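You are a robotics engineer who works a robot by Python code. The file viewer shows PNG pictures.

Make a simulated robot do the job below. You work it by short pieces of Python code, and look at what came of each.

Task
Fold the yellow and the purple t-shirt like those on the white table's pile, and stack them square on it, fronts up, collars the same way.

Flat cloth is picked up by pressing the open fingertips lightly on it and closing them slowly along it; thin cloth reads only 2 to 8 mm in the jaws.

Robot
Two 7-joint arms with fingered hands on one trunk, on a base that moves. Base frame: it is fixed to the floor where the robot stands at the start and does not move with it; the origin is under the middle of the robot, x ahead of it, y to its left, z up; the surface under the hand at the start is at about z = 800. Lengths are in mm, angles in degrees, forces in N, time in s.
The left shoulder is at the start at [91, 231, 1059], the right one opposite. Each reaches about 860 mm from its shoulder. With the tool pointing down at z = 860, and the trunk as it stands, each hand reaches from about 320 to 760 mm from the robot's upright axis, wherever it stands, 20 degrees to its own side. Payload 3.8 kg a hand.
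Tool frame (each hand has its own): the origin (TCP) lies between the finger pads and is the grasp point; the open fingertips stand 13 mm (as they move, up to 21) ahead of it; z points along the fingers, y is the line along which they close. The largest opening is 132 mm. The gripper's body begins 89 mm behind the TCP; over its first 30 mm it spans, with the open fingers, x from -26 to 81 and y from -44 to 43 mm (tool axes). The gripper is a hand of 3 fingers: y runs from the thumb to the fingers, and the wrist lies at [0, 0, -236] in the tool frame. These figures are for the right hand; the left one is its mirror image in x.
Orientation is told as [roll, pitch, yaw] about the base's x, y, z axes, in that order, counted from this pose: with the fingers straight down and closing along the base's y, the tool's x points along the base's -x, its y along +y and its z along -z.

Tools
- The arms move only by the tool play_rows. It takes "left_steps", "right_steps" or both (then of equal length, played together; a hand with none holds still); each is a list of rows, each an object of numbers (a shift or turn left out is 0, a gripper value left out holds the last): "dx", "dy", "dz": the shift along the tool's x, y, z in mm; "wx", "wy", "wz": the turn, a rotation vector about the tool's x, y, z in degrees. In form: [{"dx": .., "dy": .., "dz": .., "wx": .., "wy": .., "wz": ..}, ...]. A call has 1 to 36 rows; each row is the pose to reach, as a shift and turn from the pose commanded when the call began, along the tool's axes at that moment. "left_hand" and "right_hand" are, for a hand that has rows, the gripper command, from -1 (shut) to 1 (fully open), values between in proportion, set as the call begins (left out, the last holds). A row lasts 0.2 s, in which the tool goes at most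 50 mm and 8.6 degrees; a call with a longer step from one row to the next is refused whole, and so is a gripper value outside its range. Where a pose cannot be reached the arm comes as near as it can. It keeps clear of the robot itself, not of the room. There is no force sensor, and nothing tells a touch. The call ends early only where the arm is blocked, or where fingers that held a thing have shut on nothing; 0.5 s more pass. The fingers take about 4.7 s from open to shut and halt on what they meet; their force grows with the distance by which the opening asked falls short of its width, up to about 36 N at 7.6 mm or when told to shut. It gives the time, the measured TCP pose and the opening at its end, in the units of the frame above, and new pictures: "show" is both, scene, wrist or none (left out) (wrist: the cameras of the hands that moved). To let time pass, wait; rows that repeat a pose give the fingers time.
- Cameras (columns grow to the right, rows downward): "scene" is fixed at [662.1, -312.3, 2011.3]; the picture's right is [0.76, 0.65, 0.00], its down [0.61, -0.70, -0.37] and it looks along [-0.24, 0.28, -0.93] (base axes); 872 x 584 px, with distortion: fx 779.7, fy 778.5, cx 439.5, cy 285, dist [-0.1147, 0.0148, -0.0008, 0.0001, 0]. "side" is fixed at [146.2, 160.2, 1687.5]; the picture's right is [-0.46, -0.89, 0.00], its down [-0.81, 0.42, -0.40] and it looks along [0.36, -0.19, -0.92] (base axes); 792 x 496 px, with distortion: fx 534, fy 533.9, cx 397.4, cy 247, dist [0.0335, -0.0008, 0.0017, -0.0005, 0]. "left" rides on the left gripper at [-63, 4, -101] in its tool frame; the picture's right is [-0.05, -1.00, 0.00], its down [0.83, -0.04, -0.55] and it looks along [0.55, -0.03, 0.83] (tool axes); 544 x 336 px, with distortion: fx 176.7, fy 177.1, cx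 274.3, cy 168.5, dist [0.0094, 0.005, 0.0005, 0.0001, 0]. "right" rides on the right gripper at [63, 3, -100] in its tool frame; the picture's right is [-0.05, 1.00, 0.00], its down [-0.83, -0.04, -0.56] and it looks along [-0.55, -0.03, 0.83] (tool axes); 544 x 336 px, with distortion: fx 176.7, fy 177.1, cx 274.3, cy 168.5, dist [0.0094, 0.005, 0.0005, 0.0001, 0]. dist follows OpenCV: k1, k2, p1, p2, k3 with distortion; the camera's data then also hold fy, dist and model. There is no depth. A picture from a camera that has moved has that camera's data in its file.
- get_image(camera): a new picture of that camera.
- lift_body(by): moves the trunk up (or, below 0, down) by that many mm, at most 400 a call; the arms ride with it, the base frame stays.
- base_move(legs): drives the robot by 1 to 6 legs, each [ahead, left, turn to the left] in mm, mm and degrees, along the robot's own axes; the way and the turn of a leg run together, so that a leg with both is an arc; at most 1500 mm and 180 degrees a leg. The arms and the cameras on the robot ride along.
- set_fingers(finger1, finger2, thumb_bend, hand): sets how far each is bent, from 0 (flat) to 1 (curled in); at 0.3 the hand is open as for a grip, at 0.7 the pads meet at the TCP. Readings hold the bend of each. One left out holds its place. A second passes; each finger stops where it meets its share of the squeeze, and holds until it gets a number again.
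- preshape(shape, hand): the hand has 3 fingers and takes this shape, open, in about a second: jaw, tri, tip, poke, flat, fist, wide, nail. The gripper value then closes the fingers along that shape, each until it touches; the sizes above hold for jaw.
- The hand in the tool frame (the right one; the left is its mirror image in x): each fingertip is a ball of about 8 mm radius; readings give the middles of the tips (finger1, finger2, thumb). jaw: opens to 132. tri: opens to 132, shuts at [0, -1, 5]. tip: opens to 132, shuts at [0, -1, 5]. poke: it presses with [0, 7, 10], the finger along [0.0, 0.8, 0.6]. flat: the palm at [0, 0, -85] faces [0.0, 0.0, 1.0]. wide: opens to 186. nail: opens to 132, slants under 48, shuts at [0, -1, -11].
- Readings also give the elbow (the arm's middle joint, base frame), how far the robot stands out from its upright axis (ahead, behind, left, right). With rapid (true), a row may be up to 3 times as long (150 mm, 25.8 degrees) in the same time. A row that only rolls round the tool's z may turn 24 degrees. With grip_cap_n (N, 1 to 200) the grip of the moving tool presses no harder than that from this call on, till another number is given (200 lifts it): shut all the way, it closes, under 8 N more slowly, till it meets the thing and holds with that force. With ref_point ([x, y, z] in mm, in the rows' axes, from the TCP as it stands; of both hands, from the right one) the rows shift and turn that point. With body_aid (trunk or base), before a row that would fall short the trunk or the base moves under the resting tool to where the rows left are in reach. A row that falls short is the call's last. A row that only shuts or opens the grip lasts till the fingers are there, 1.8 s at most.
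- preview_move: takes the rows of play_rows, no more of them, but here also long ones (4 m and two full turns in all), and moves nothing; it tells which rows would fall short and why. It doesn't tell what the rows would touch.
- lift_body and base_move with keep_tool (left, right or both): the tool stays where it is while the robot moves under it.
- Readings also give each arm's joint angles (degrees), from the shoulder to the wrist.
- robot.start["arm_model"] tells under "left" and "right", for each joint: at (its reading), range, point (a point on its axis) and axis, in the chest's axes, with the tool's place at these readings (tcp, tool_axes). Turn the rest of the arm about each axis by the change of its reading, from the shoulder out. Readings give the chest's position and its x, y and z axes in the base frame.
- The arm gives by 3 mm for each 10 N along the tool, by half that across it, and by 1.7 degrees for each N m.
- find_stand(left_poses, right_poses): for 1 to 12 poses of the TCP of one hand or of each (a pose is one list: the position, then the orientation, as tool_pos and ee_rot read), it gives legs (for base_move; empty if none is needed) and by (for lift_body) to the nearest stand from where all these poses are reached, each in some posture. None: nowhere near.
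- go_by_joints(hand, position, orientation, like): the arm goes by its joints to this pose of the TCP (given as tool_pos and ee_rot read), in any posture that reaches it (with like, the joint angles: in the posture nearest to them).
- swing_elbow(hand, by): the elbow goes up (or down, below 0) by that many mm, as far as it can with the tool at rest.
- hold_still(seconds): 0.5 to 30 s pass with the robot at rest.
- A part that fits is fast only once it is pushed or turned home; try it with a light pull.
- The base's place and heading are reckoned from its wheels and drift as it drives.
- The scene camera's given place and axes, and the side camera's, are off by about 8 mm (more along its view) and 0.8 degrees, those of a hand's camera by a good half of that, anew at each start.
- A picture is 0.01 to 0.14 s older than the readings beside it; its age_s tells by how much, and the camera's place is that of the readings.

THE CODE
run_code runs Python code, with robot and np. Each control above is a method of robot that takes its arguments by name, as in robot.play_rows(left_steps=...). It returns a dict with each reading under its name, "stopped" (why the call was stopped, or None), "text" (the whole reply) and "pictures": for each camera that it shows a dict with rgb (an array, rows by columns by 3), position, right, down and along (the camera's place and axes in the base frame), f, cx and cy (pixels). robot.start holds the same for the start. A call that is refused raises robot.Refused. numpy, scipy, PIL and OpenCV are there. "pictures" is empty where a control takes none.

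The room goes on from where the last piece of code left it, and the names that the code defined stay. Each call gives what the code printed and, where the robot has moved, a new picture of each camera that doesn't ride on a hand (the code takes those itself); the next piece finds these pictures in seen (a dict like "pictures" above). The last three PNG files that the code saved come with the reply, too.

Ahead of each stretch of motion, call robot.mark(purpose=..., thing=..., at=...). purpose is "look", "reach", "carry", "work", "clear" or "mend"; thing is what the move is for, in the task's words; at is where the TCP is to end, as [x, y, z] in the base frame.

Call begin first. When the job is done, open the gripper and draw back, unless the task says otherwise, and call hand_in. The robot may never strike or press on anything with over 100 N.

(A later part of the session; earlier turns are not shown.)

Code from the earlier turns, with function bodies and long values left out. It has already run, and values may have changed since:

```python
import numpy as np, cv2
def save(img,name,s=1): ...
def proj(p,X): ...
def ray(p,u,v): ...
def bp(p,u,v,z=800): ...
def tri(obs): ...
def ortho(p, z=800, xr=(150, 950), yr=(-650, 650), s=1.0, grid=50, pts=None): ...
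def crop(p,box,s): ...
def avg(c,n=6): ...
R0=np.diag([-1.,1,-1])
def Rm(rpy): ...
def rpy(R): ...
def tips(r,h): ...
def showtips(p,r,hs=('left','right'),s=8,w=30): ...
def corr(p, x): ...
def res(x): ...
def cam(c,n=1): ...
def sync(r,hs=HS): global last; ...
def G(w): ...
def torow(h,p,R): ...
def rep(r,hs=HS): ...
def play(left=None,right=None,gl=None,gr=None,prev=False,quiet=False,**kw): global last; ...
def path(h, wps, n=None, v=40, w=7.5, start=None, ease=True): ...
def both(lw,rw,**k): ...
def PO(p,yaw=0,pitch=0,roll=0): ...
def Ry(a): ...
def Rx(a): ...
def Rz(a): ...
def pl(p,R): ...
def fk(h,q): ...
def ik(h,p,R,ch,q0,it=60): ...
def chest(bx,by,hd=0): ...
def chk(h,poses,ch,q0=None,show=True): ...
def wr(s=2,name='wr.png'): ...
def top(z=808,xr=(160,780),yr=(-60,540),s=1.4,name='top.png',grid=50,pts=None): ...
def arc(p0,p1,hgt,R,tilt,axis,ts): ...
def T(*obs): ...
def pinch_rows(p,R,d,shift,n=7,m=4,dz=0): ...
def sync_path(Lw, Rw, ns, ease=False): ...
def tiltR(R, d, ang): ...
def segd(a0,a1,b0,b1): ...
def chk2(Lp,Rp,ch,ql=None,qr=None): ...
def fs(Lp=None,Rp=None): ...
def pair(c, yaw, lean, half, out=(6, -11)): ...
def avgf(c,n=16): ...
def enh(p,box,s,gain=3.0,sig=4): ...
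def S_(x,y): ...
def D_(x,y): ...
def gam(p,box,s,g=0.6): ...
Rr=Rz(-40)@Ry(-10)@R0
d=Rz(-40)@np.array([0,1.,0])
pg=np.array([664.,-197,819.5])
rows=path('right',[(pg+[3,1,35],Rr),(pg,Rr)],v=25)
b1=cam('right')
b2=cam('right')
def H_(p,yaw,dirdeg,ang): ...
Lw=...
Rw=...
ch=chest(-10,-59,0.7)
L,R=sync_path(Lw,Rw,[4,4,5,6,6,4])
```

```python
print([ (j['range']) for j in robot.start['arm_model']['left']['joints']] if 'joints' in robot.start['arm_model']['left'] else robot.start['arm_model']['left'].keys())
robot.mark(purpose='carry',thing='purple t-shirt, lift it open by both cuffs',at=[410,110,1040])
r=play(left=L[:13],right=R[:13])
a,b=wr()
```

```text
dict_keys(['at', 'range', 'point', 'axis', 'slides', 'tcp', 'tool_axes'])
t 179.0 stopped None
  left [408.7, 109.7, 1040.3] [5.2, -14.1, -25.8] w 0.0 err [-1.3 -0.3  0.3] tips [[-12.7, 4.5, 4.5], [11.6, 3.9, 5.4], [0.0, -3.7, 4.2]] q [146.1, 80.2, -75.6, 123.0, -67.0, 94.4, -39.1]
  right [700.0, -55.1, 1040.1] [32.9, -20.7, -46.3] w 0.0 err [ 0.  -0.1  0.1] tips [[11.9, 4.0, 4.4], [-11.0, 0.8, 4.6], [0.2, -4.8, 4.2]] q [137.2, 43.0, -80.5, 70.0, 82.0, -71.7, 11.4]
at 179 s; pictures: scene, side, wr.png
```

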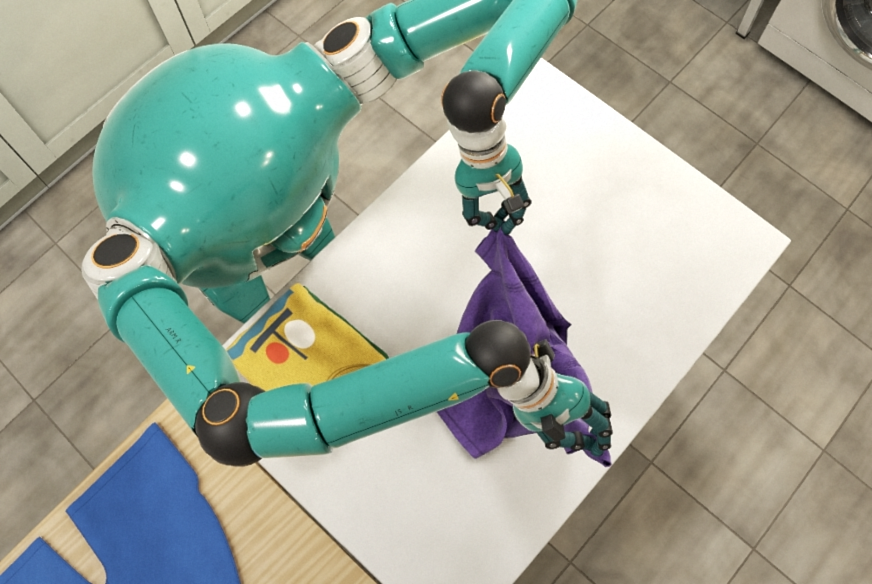

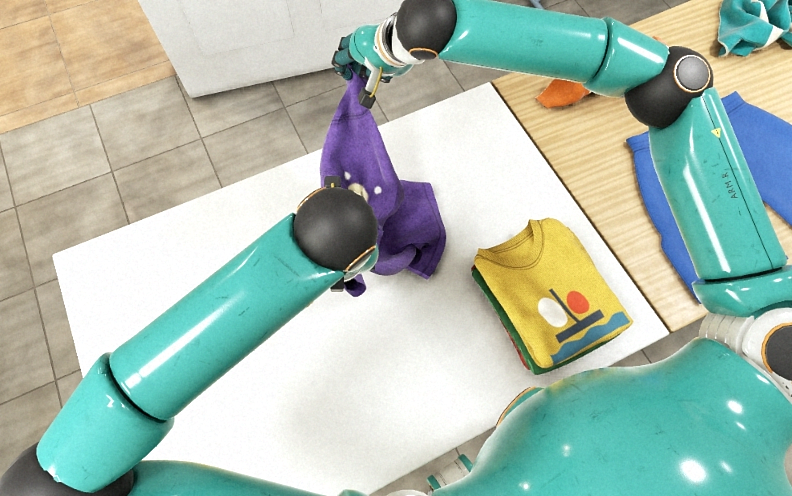

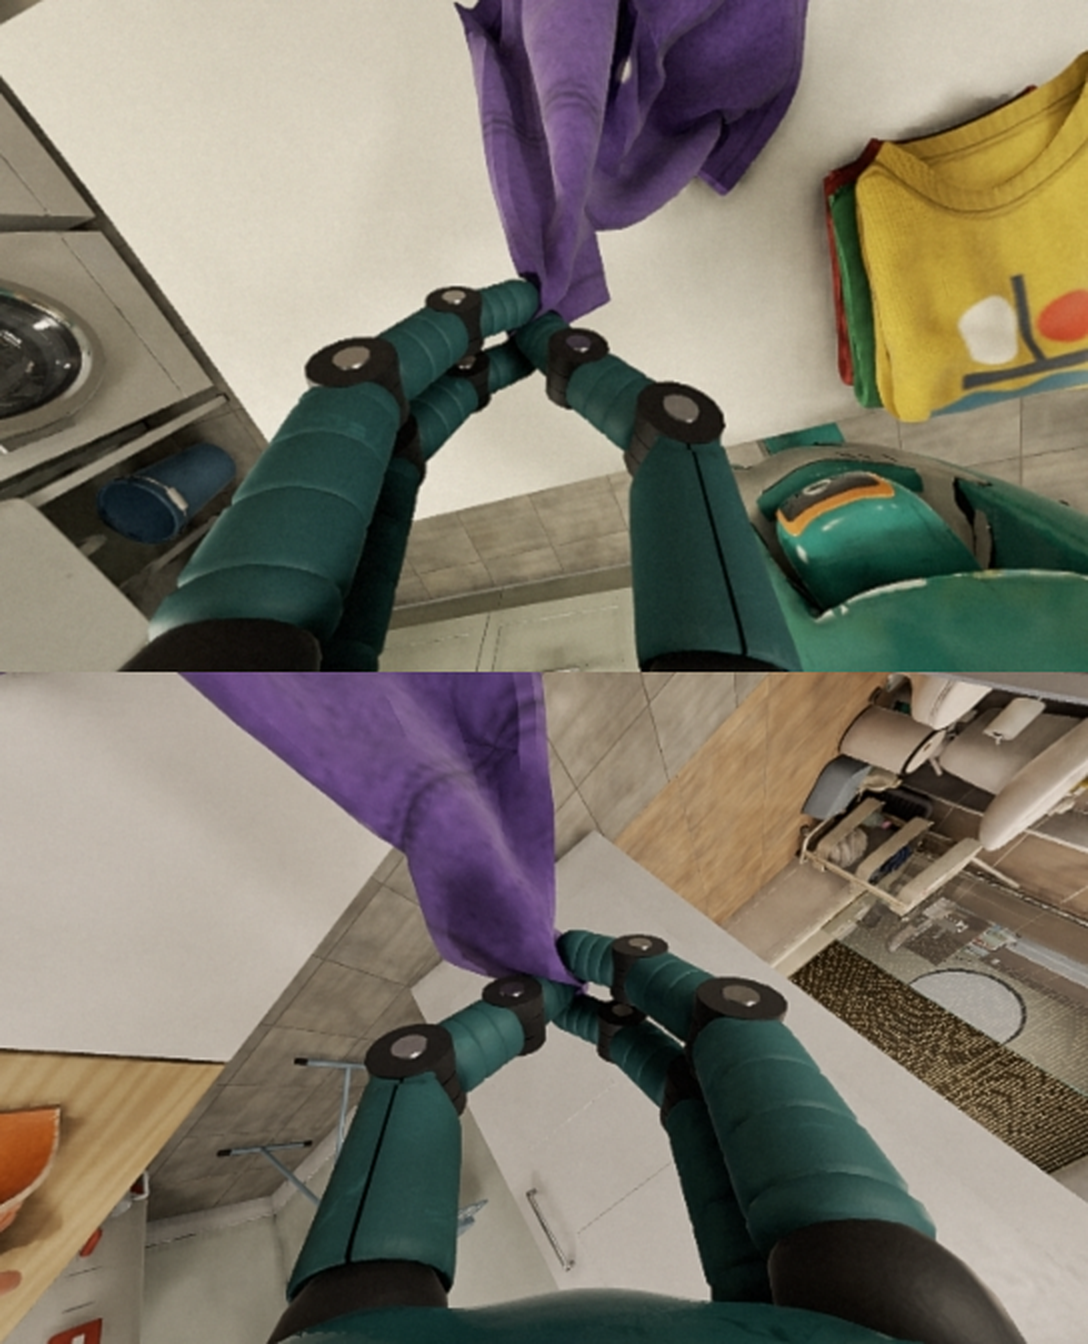

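```python
robot.mark(purpose='carry',thing='purple t-shirt, let it hang open',at=[590,265,1290])
r=play(left=L[13:],right=R[13:])
a,b=wr()
```

```text
t 183.3 stopped None
  left [589.4, 264.3, 1290.8] [58.0, 0.3, -90.1] w 0.0 err [-0.6 -0.7  0.8] tips [[-12.2, 3.0, 5.3], [12.2, 3.7, 5.5], [-0.6, -3.3, 4.4]] q [150.0, 85.7, -66.8, 89.3, -98.8, 86.4, -144.4]
  right [590.2, -185.5, 1290.2] [57.9, 0.0, -89.9] w 0.0 err [ 0.2 -0.5  0.2] tips [[11.9, 4.0, 4.4], [-12.2, -0.2, 5.2], [0.2, -4.8, 4.2]] q [156.4, 63.4, -71.4, 89.6, 75.6, -92.6, 58.2]
at 184 s; pictures: scene, side, wr.png
```

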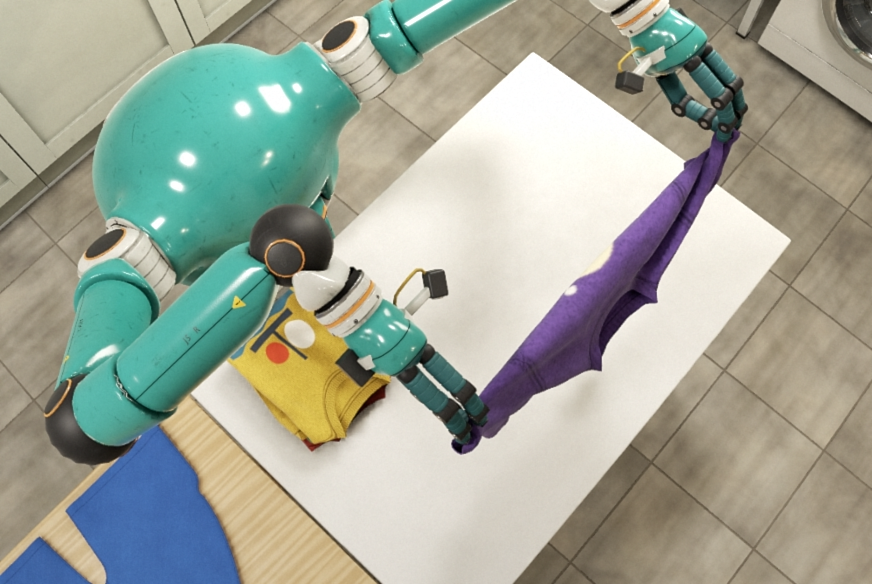

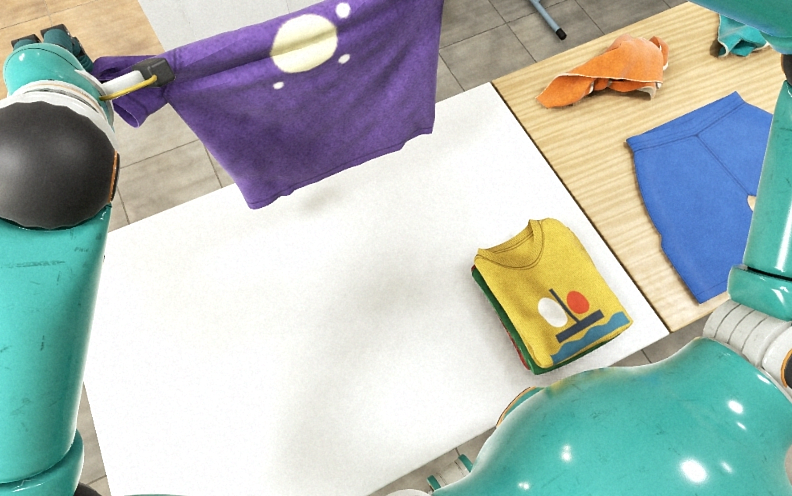

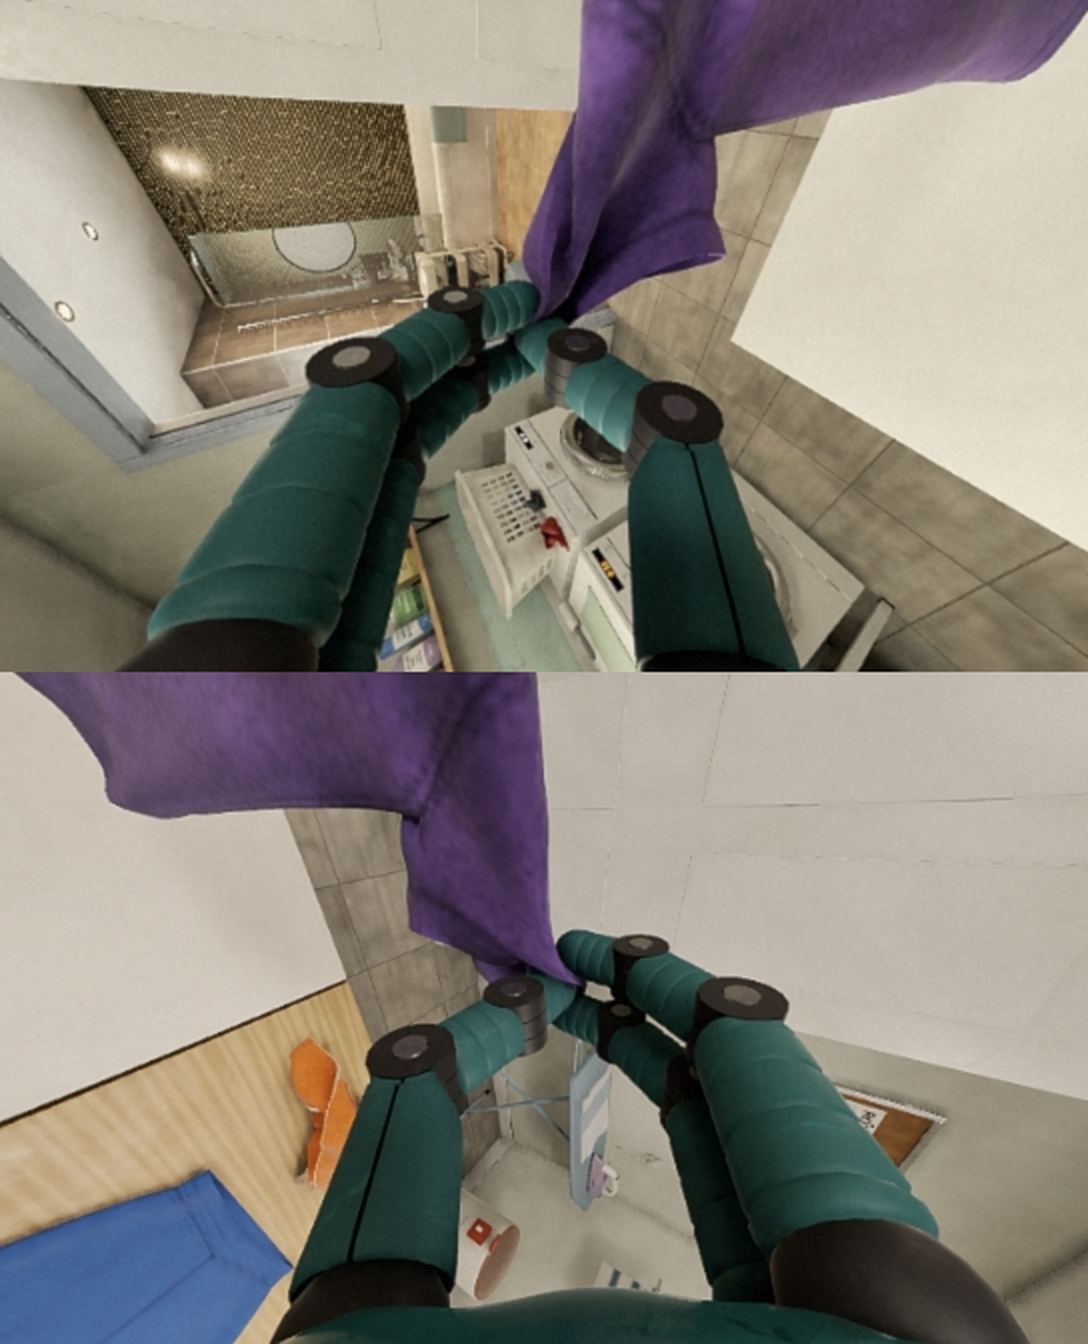

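```python
p,q=avgf('scene',8),avgf('side',8)
save(gam(p,(430,110,770,470),3.2),'a.png')
save(gam(q,(60,0,480,230),3),'b.png')
a,b=avgf('left',8),avgf('right',8)
for nm,c,uv in (('hemL',q,(251,208)),('hemR',q,(432,133))):
    o=np.array(c['position']); X=bp(c,uv[0],uv[1],900) if True else None
    dd=(X-o); t=(590-o[0])/dd[0]; print(nm,(o+dd*t).round())
for uv in ((657,302),(601,370),(632,292),(690,160),(530,390)):
    print(uv,[bp(p,uv[0],uv[1],z).round() for z in (1220,1260)])
print(T((q,251,208),(a,515,39)),T((q,432,133),(b,55,66)))
print(robot.start['arm_model']['left']['range'],robot.start['arm_model']['right']['range'])
```

```text
hemL [590. 168. 970.]
hemR [ 590. -145.  956.]
(657, 302) [array([ 656.,   62., 1220.]), array([ 657.,   44., 1260.])]
(601, 370) [array([ 654.,  -40., 1220.]), array([ 655.,  -54., 1260.])]
(632, 292) [array([ 628.,   54., 1220.]), array([ 630.,   36., 1260.])]
(690, 160) [array([ 585.,  238., 1220.]), array([ 589.,  211., 1260.])]
(530, 390) [array([ 609., -106., 1220.]), array([ 612., -117., 1260.])]
(array([572.9, 172.5, 997.7]), array([4.9, 4.9])) (array([ 569.6, -129.5,  992.2]), array([0.2, 0.2]))
[[-66.0, 170.0], [-23.0, 147.0], [-147.0, 147.0], [2.0, 144.0], [-164.0, 164.0], [-115.0, 115.0], [-172.0, 172.0]] [[-66.0, 170.0], [-23.0, 147.0], [-147.0, 147.0], [2.0, 144.0], [-164.0, 164.0], [-115.0, 115.0], [-172.0, 172.0]]
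at 185 s; pictures: a.png, b.png
```

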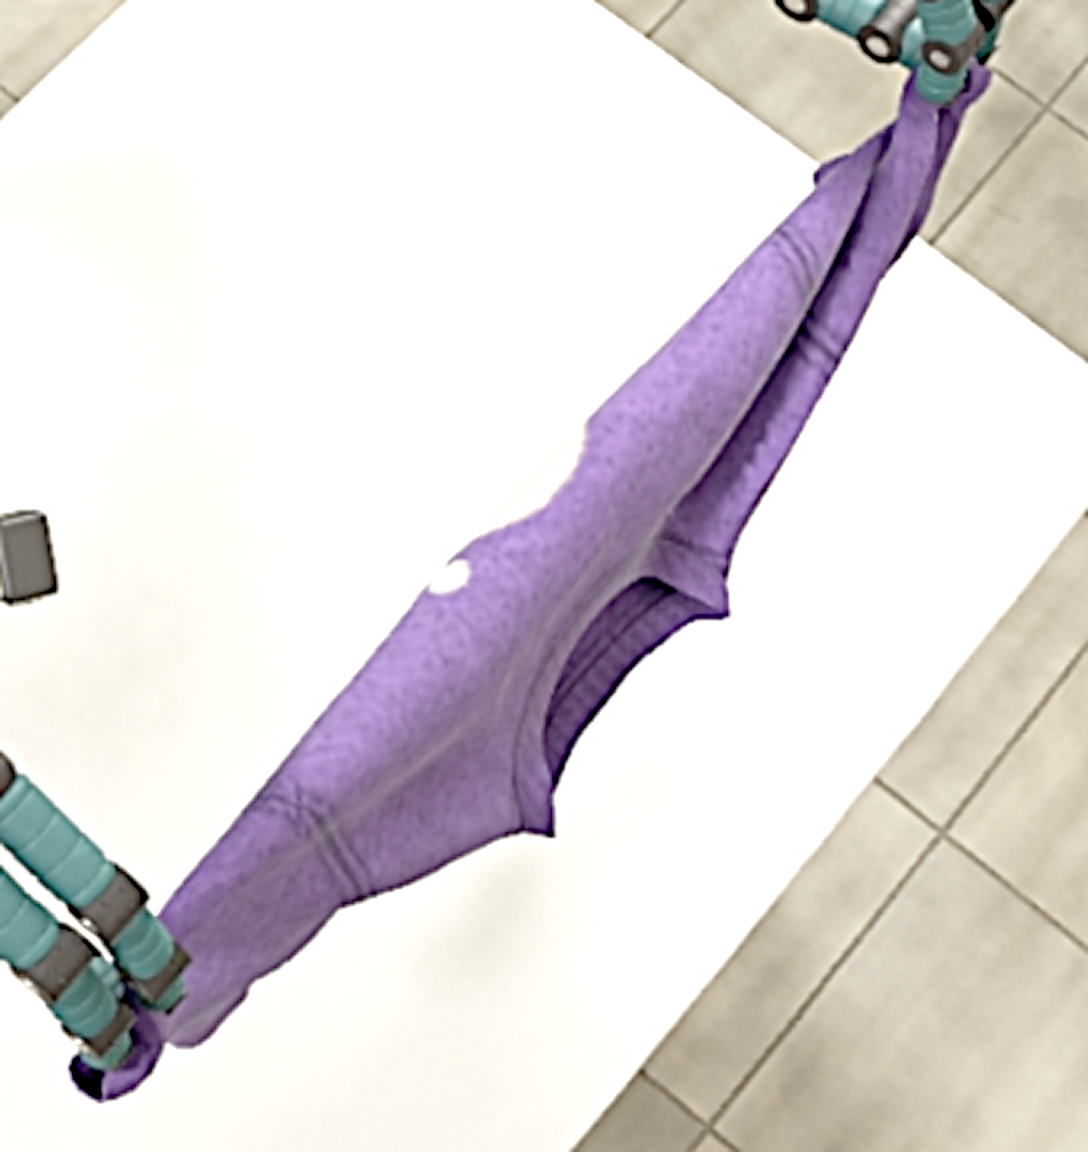

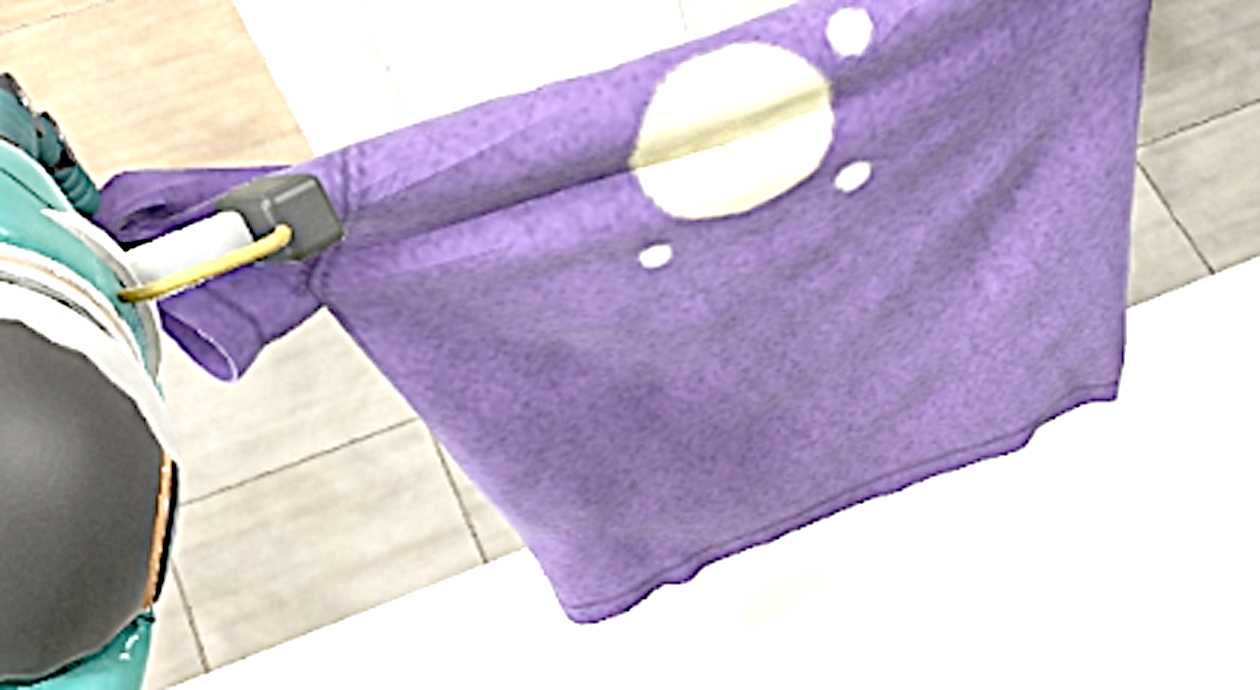

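```python
robot.mark(purpose='carry',thing='purple t-shirt, to the free part of the table',at=[595,545,1290])
r=robot.base_move(legs=[[0,283,-0.7]]); sync(r); print(r['text'])
```

```text
time_s: 187.6
left_tool_pos: [589.8, 545.6, 1290.3]
left_ee_rot: [58.0, 0.2, -90.6]
left_grip_width: 0.0
left_shape: jaw
left_bend: [0.72, 0.72, 0.7]
left_fingertips: [[-12.2, 3.0, 5.3], [12.2, 3.7, 5.5], [-0.6, -3.3, 4.4]]
left_joint angles: [150.0, 85.7, -66.9, 89.4, -98.8, 86.4, -144.3]
left_elbow: [235.0, 697.9, 1209.9]
right_tool_pos: [585.5, 96.3, 1290.3]
right_ee_rot: [57.9, 0.0, -90.5]
right_grip_width: 0.0
right_shape: jaw
right_bend: [0.72, 0.73, 0.7]
right_fingertips: [[11.9, 4.0, 4.4], [-12.2, -0.2, 5.2], [0.2, -4.8, 4.2]]
right_joint angles: [156.4, 63.4, -71.4, 89.6, 75.6, -92.6, 58.2]
right_elbow: [292.0, -139.9, 1259.0]
trunk travel left (down, up): [-342.0, 139.0]
robot x, y, heading: [-11.8, 224.5, 0.3]
stands out: [620.0, 280.0, 540.0, 440.0]
chest position: [33.1, 228.7, 1041.5]
chest axes: [[0.8686, 0.0004, -0.4954], [-0.001, 1.0, -0.001], [0.4954, 0.0013, 0.8686]]
at 188 s; pictures: scene, side
```

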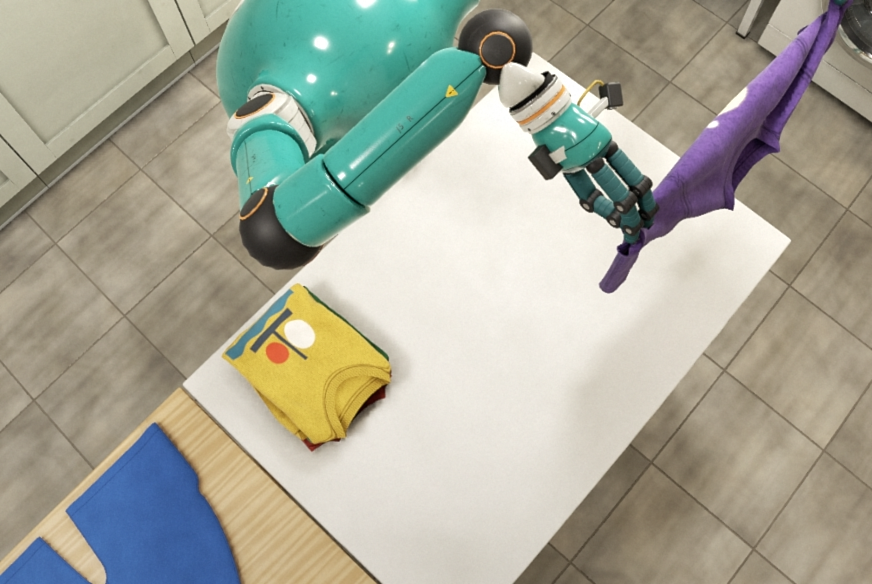

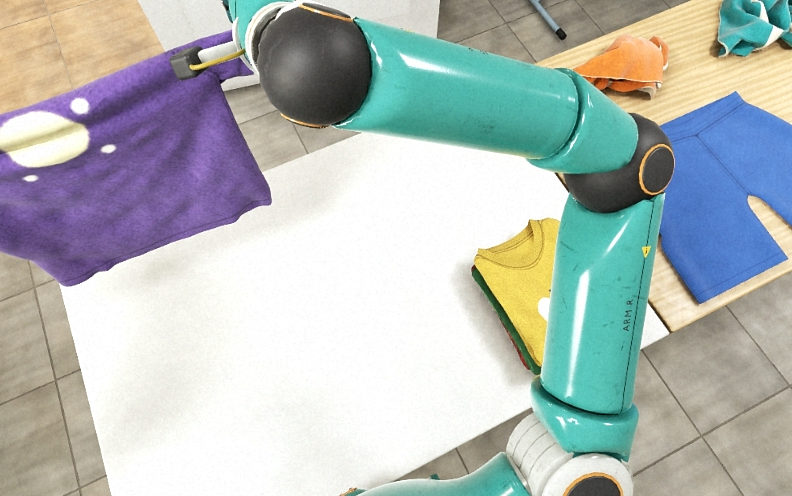

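```python
a,b=wr()
def sbs(x,yc,z,lean,half=225,dx=0):
    R=Rz(-90)@R0
    R=tiltR(R,(-1,0),lean)
    return (np.array([x+dx,yc+half,z]),R),(np.array([x-dx,yc-half,z]),R)
W=[sbs(690,250,1200,56),sbs(730,230,1130,52),sbs(690,230,1080,48),sbs(560,230,975,36),sbs(430,230,875,18),sbs(360,230,830,8)]
Lw=[w[0] for w in W]; Rw=[w[1] for w in W]
ch=chest(-11.8,224.5,0.3)
chk2(Lw,Rw,ch)
L,R=sync_path(Lw,Rw,[5,4,3,5,5,5])
play(left=L,right=R,prev=True)
```

```text
[ 690  475 1200] [ 690   25 1200] e 0 0 d 450 [ 141.   74.  -73.   85. -106.   75. -136.] [143.  69. -74.  86.  72. -77.  50.]
   [ 730  455 1130] [ 730    5 1130] e 0 0 d 450 [ 135.   69.  -76.   81. -108.   71. -134.] [136.  68. -76.  81.  72. -71.  47.]
   [ 690  455 1080] [ 690    5 1080] e 0 0 d 450 [ 132.   74.  -76.   93. -107.   72. -127.] [133.  74. -77.  94.  72. -73.  54.]
   [560 455 975] [560   5 975] e 0 0 d 450 [ 127.   86.  -77.  121. -103.   77. -113.] [128.  85. -78. 122.  77. -77.  69.]
   [430 455 875] [430   5 875] e 0 0 d 450 [ 121.   91.  -81.  138.  -94.   78. -104.] [122.  90. -81. 139.  86. -78.  78.]
   [360 455 830] [360   5 830] e 4 6 d 450 [  64.   64.  -15.  142.  -97.  113. -103.] [  65.   62.  -15.  142.   83. -113.   79.]
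every row is in reach
left fingertips at the last pose, as now bent (base frame): [[365.0, 442.0, 825.0], [365.0, 466.0, 825.0], [358.0, 454.0, 825.0]]
right fingertips at the last pose, as now bent (base frame): [[365.0, 16.0, 825.0], [361.0, -8.0, 825.0], [356.0, 4.0, 825.0]]
at 188 s; pictures: scene, side, wr.png
```

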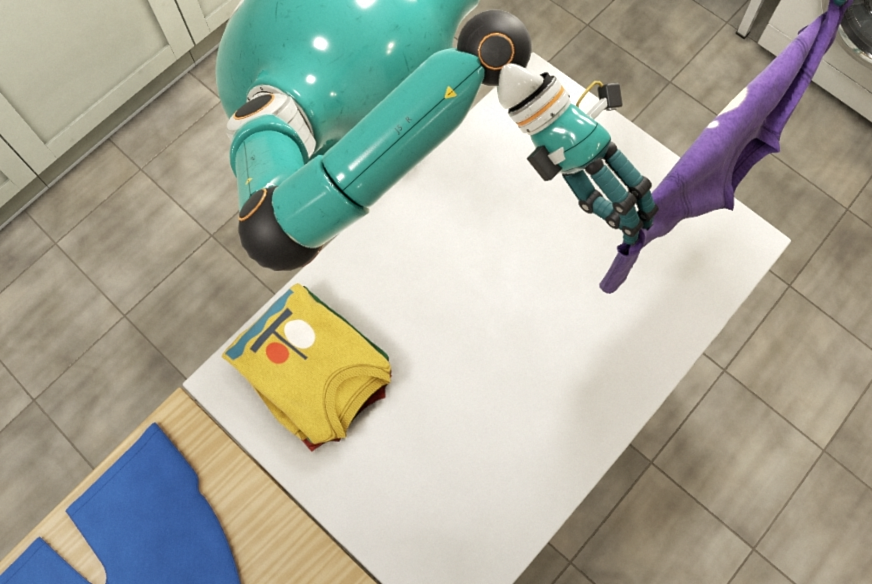

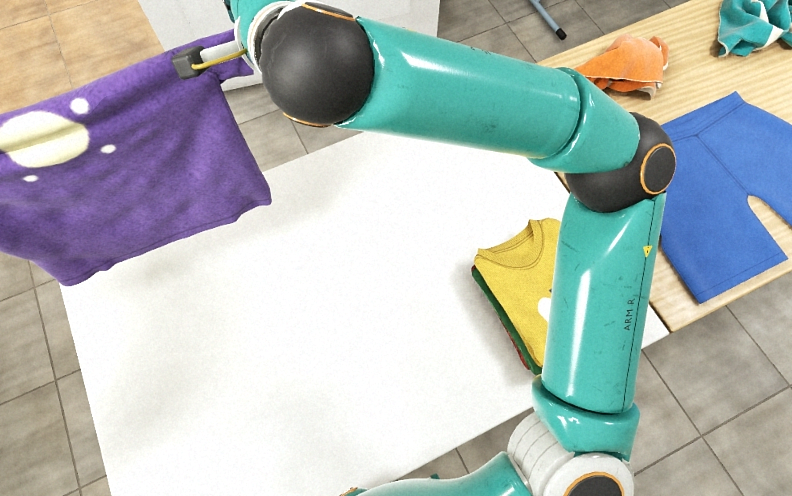

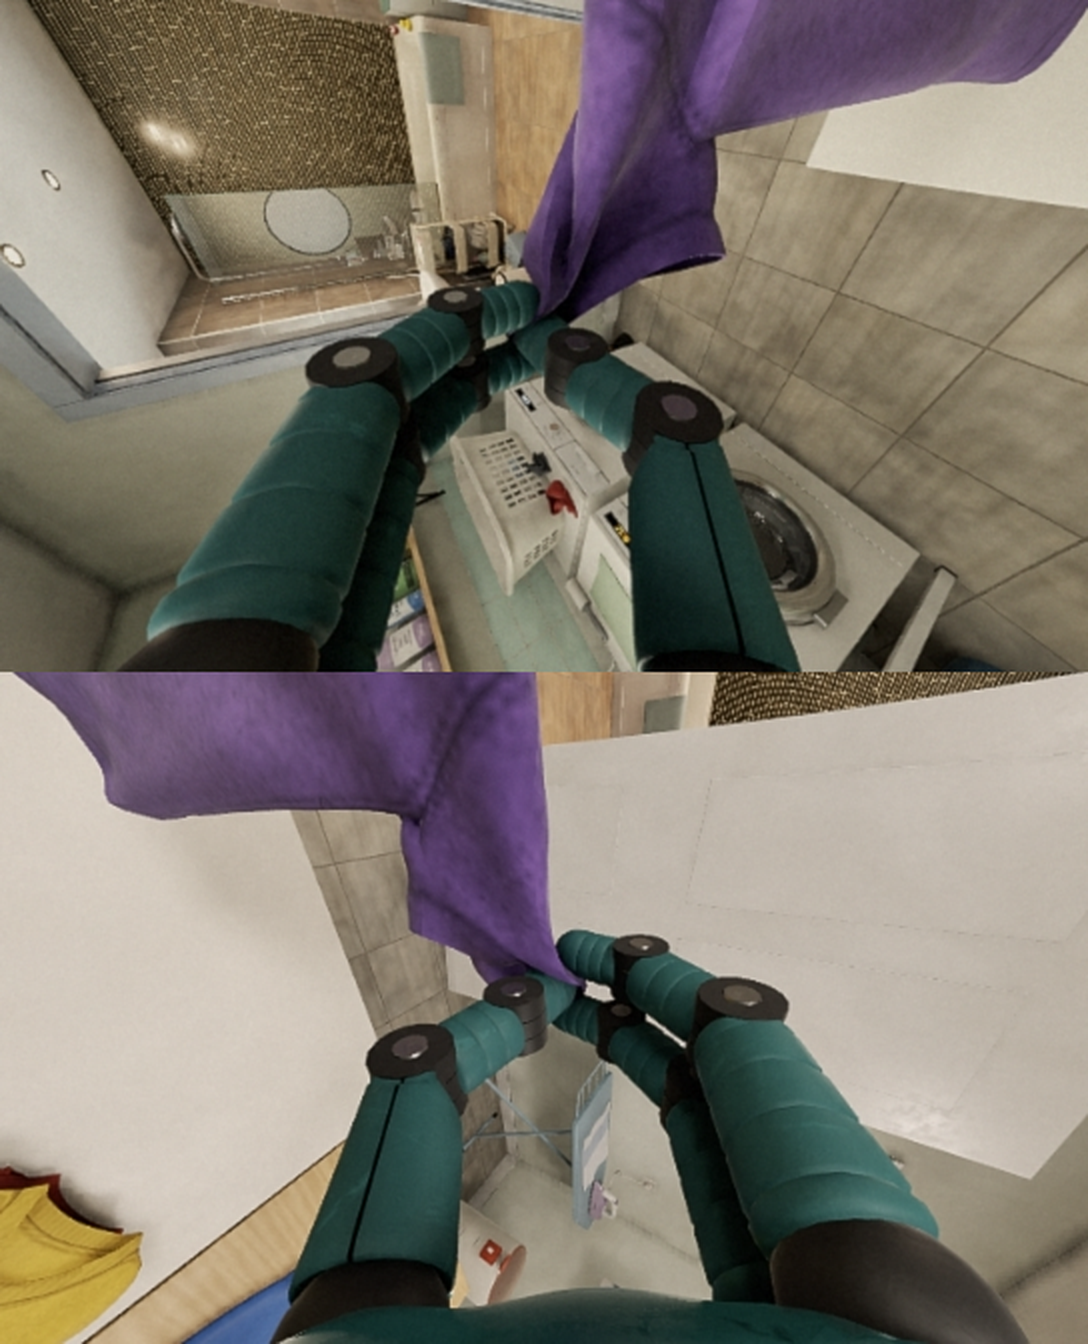

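```python
W=[sbs(690,250,1200,56),sbs(730,230,1130,52),sbs(690,230,1080,48),sbs(560,230,975,34),sbs(440,230,885,14)]
L,R=sync_path([w[0] for w in W],[w[1] for w in W],[5,4,3,5,5])
robot.mark(purpose='carry',thing='purple t-shirt, lay it out flat',at=[360,455,830])
r=play(left=L,right=R)
p,q=top(z=812,xr=(200,780),yr=(-60,540),s=1.3)
a,b=wr()
```

```text
t 193.6 stopped None
  left [440.6, 453.9, 885.1] [14.3, 0.1, -90.2] w 0.0 err [ 0.6 -1.1  0.1] tips [[-11.2, 4.8, 4.3], [12.2, 3.7, 5.5], [0.3, -3.4, 2.0]] q [121.7, 88.6, -79.5, 131.5, -88.6, 80.4, -108.9]
  right [439.9, 3.4, 885.0] [14.1, 0.0, -90.2] w 0.0 err [-0.1 -1.6  0. ] tips [[11.9, 4.0, 4.4], [-11.3, 1.0, 4.8], [0.0, -4.3, 3.0]] q [122.0, 88.2, -79.7, 131.6, 91.5, -80.6, 72.0]
at 194 s; pictures: scene, side, top.png, wr.png
```

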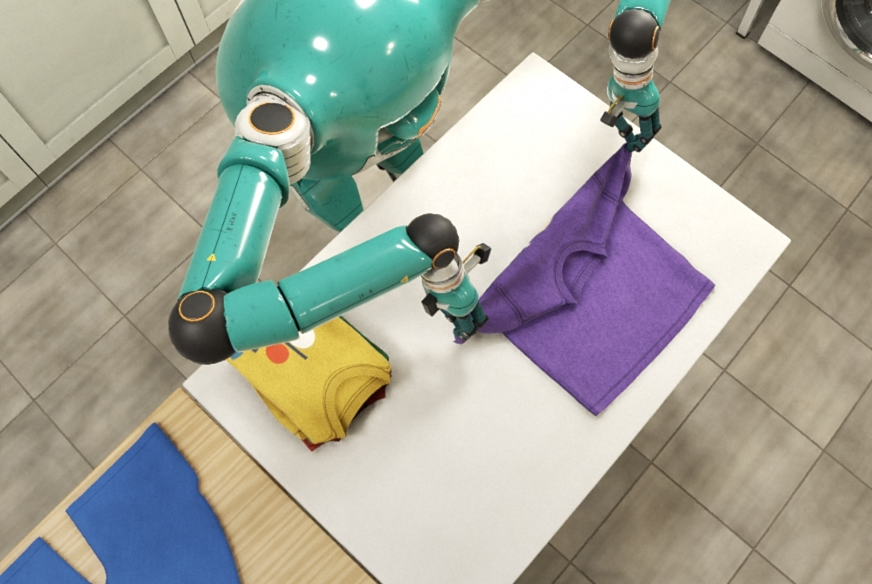

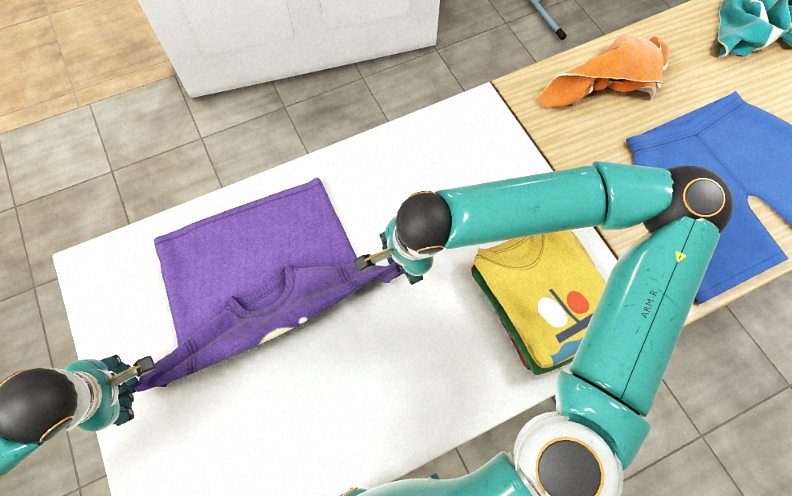

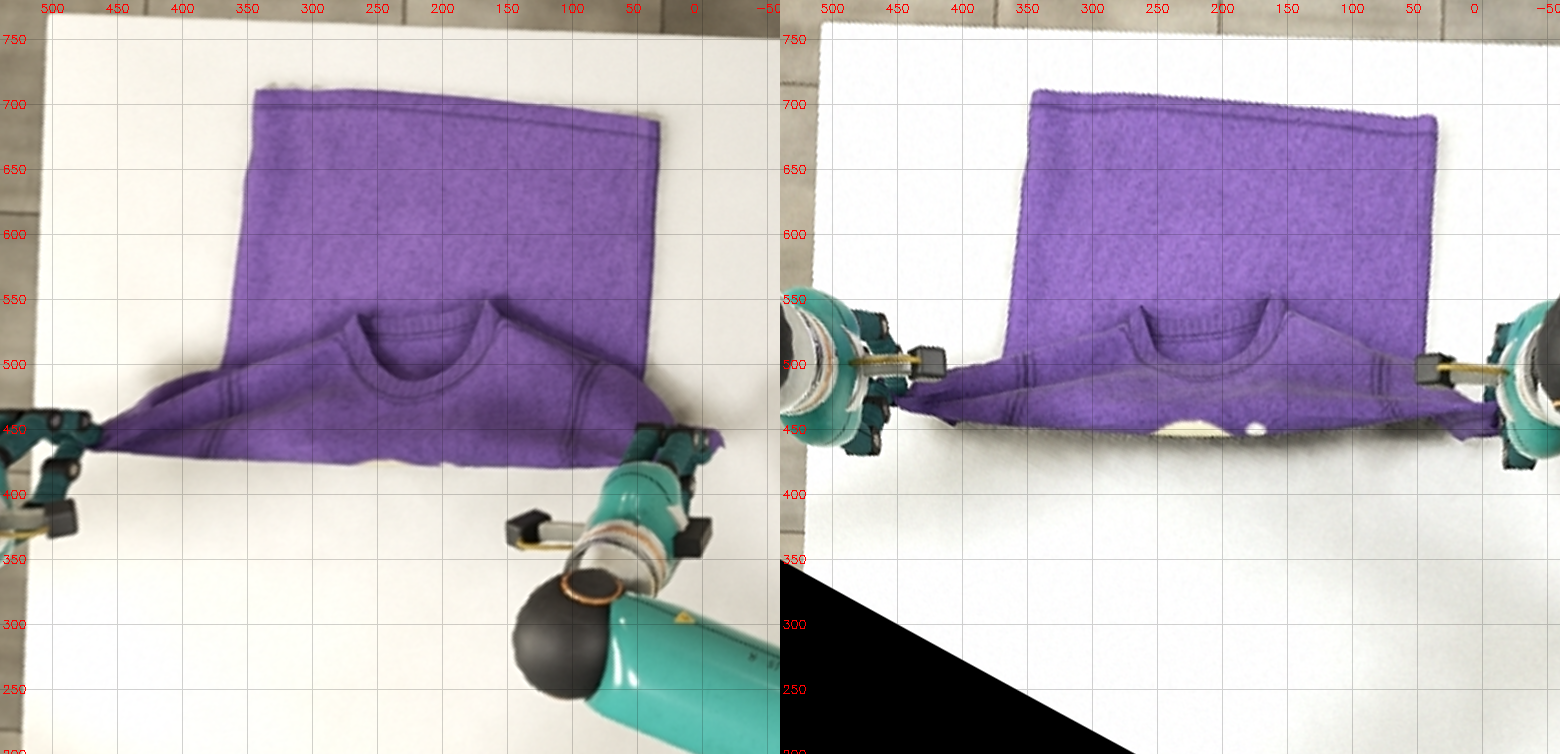

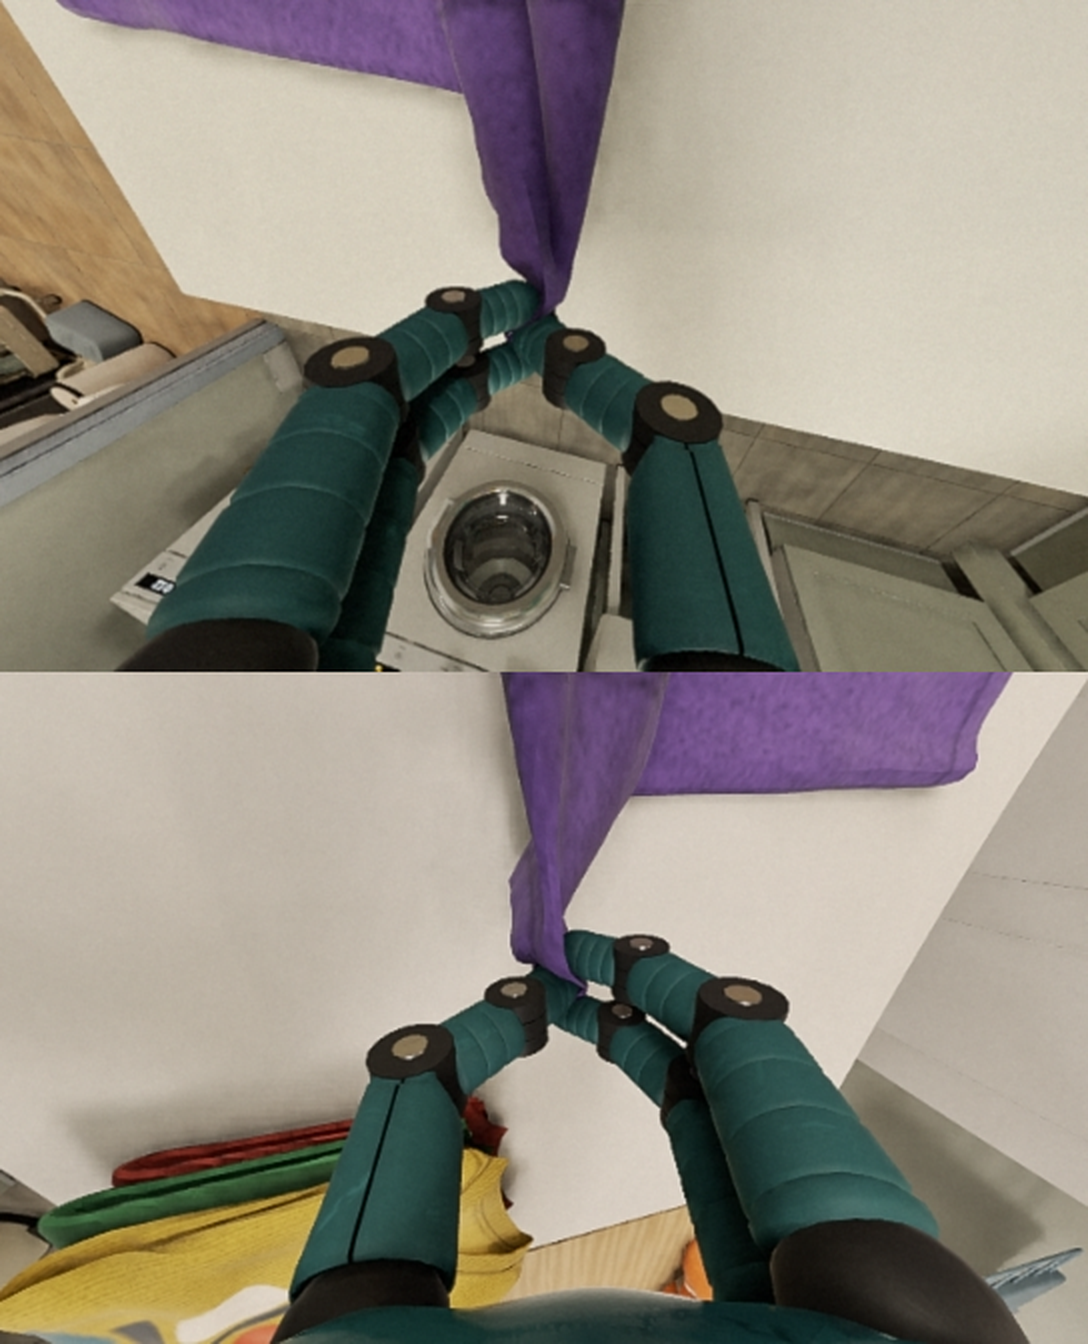

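```python
Rl=tiltR(Rz(-88)@R0,(-1,0),-2)
Lw=[(np.array([392,458,850.]),tiltR(Rz(-89)@R0,(-1,0),5)),(np.array([352,461,829.]),Rl)]
Rw=[(np.array([402,9,850.]),tiltR(Rz(-89)@R0,(-1,0),5)),(np.array([372,12,829.]),Rl)]
L,R=sync_path(Lw,Rw,[3,4])
r=play(left=L,right=R)
p,q=top(z=812,xr=(200,780),yr=(-60,540),s=1.3)
a,b=wr()
```

```text
t 195.6 stopped None
  left [352.2, 459.6, 828.9] [-2.1, -0.1, -88.1] w 0.0 err [ 0.2 -1.4 -0.1] tips [[-11.2, 4.8, 4.3], [12.2, 3.7, 5.5], [-0.2, -2.3, 3.1]] q [114.9, 90.1, -81.6, 137.4, -80.7, 80.2, -105.8]
  right [372.3, 10.5, 829.1] [-1.9, -0.2, -87.8] w 0.0 err [ 0.3 -1.5  0.1] tips [[11.9, 4.0, 4.4], [-11.4, 1.0, 7.0], [0.0, -4.3, 3.0]] q [118.3, 85.4, -84.8, 133.3, 99.3, -80.0, 70.9]
at 196 s; pictures: scene, side, top.png, wr.png
```

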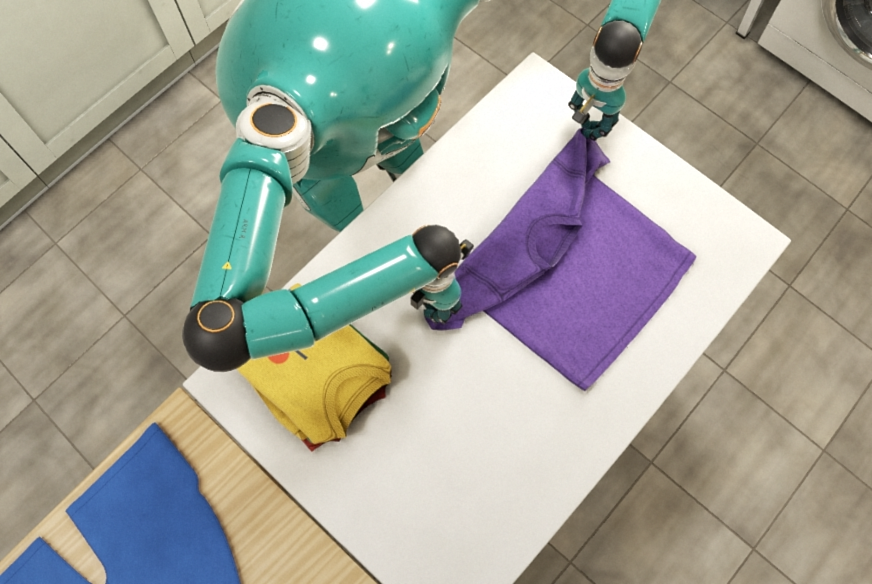

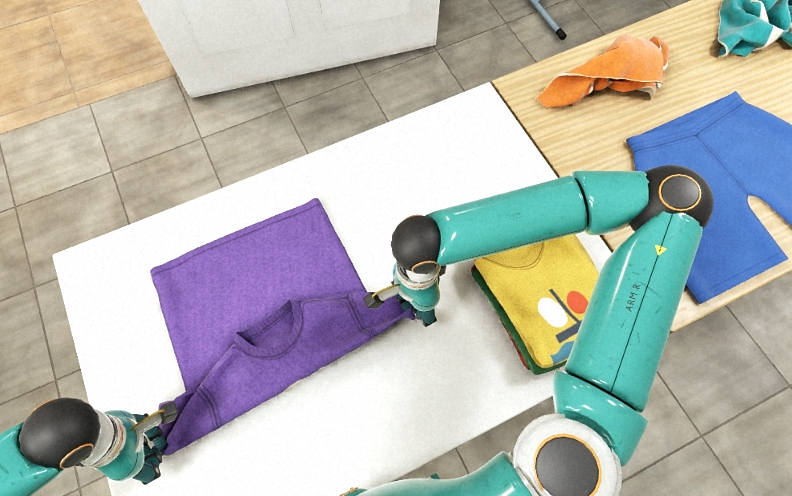

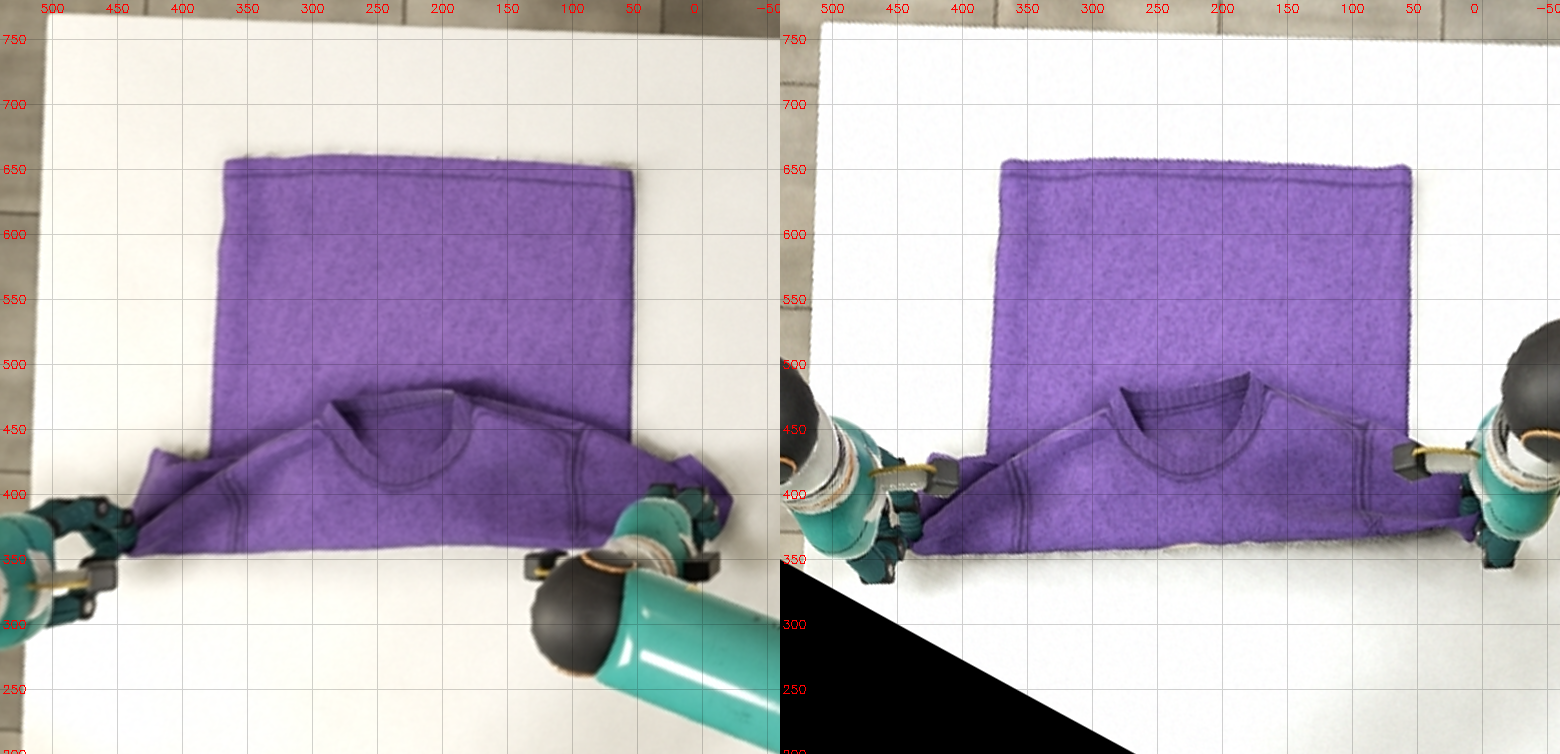

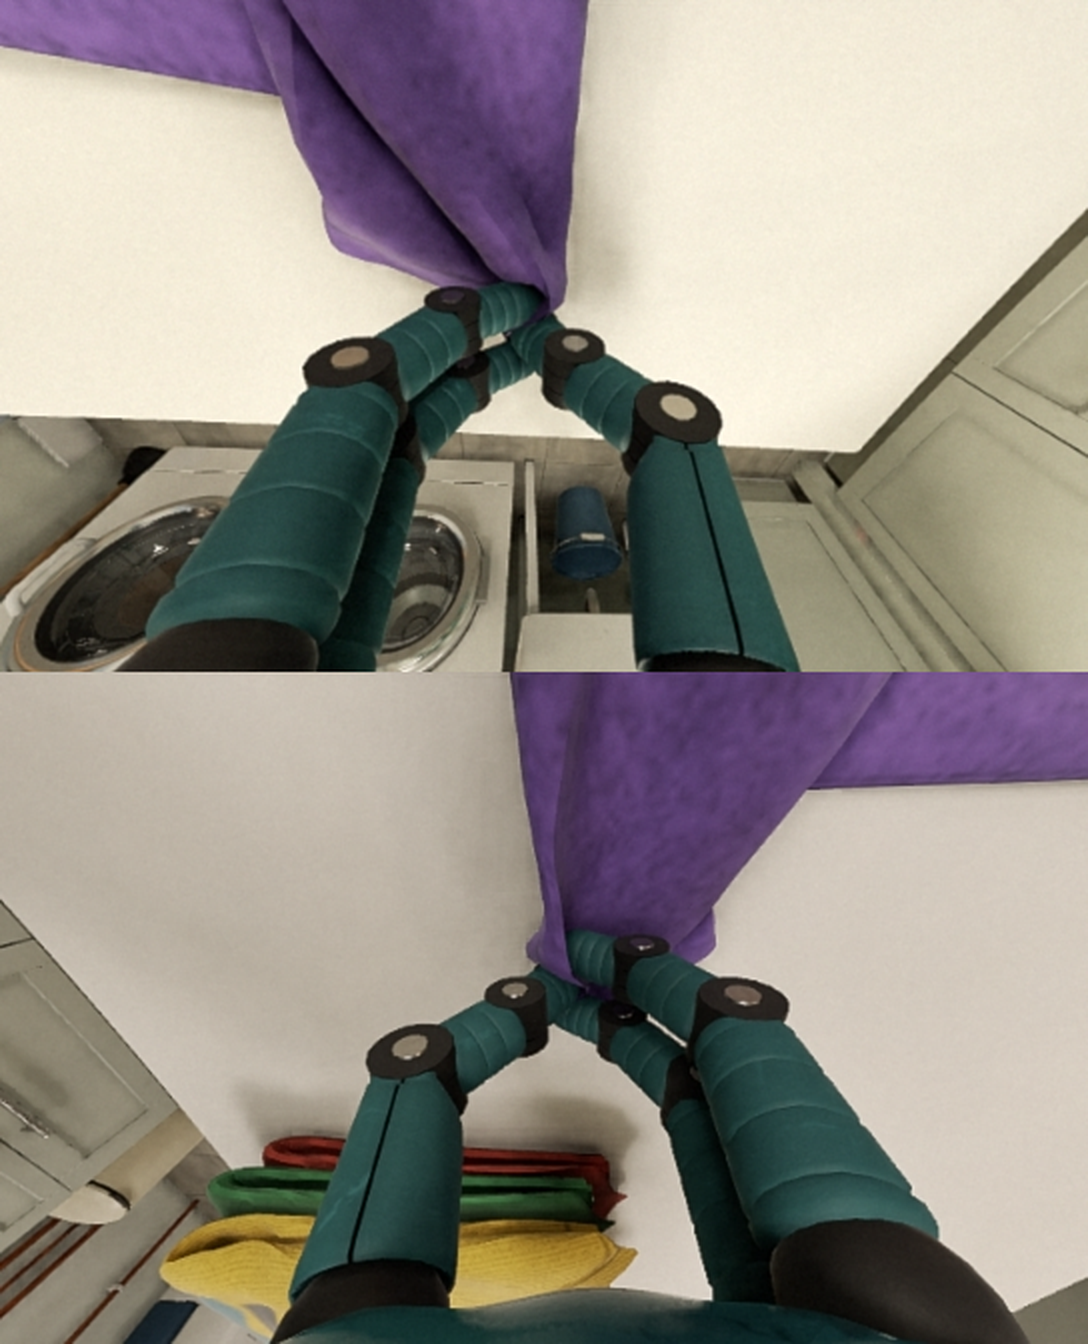

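```python
p,q=avgf('scene',12),avgf('side',12)
save(gam(p,(420,120,640,340),5),'a.png')
save(gam(q,(140,270,420,470),5),'b.png')
```

```text
at 196 s; pictures: a.png, b.png
```

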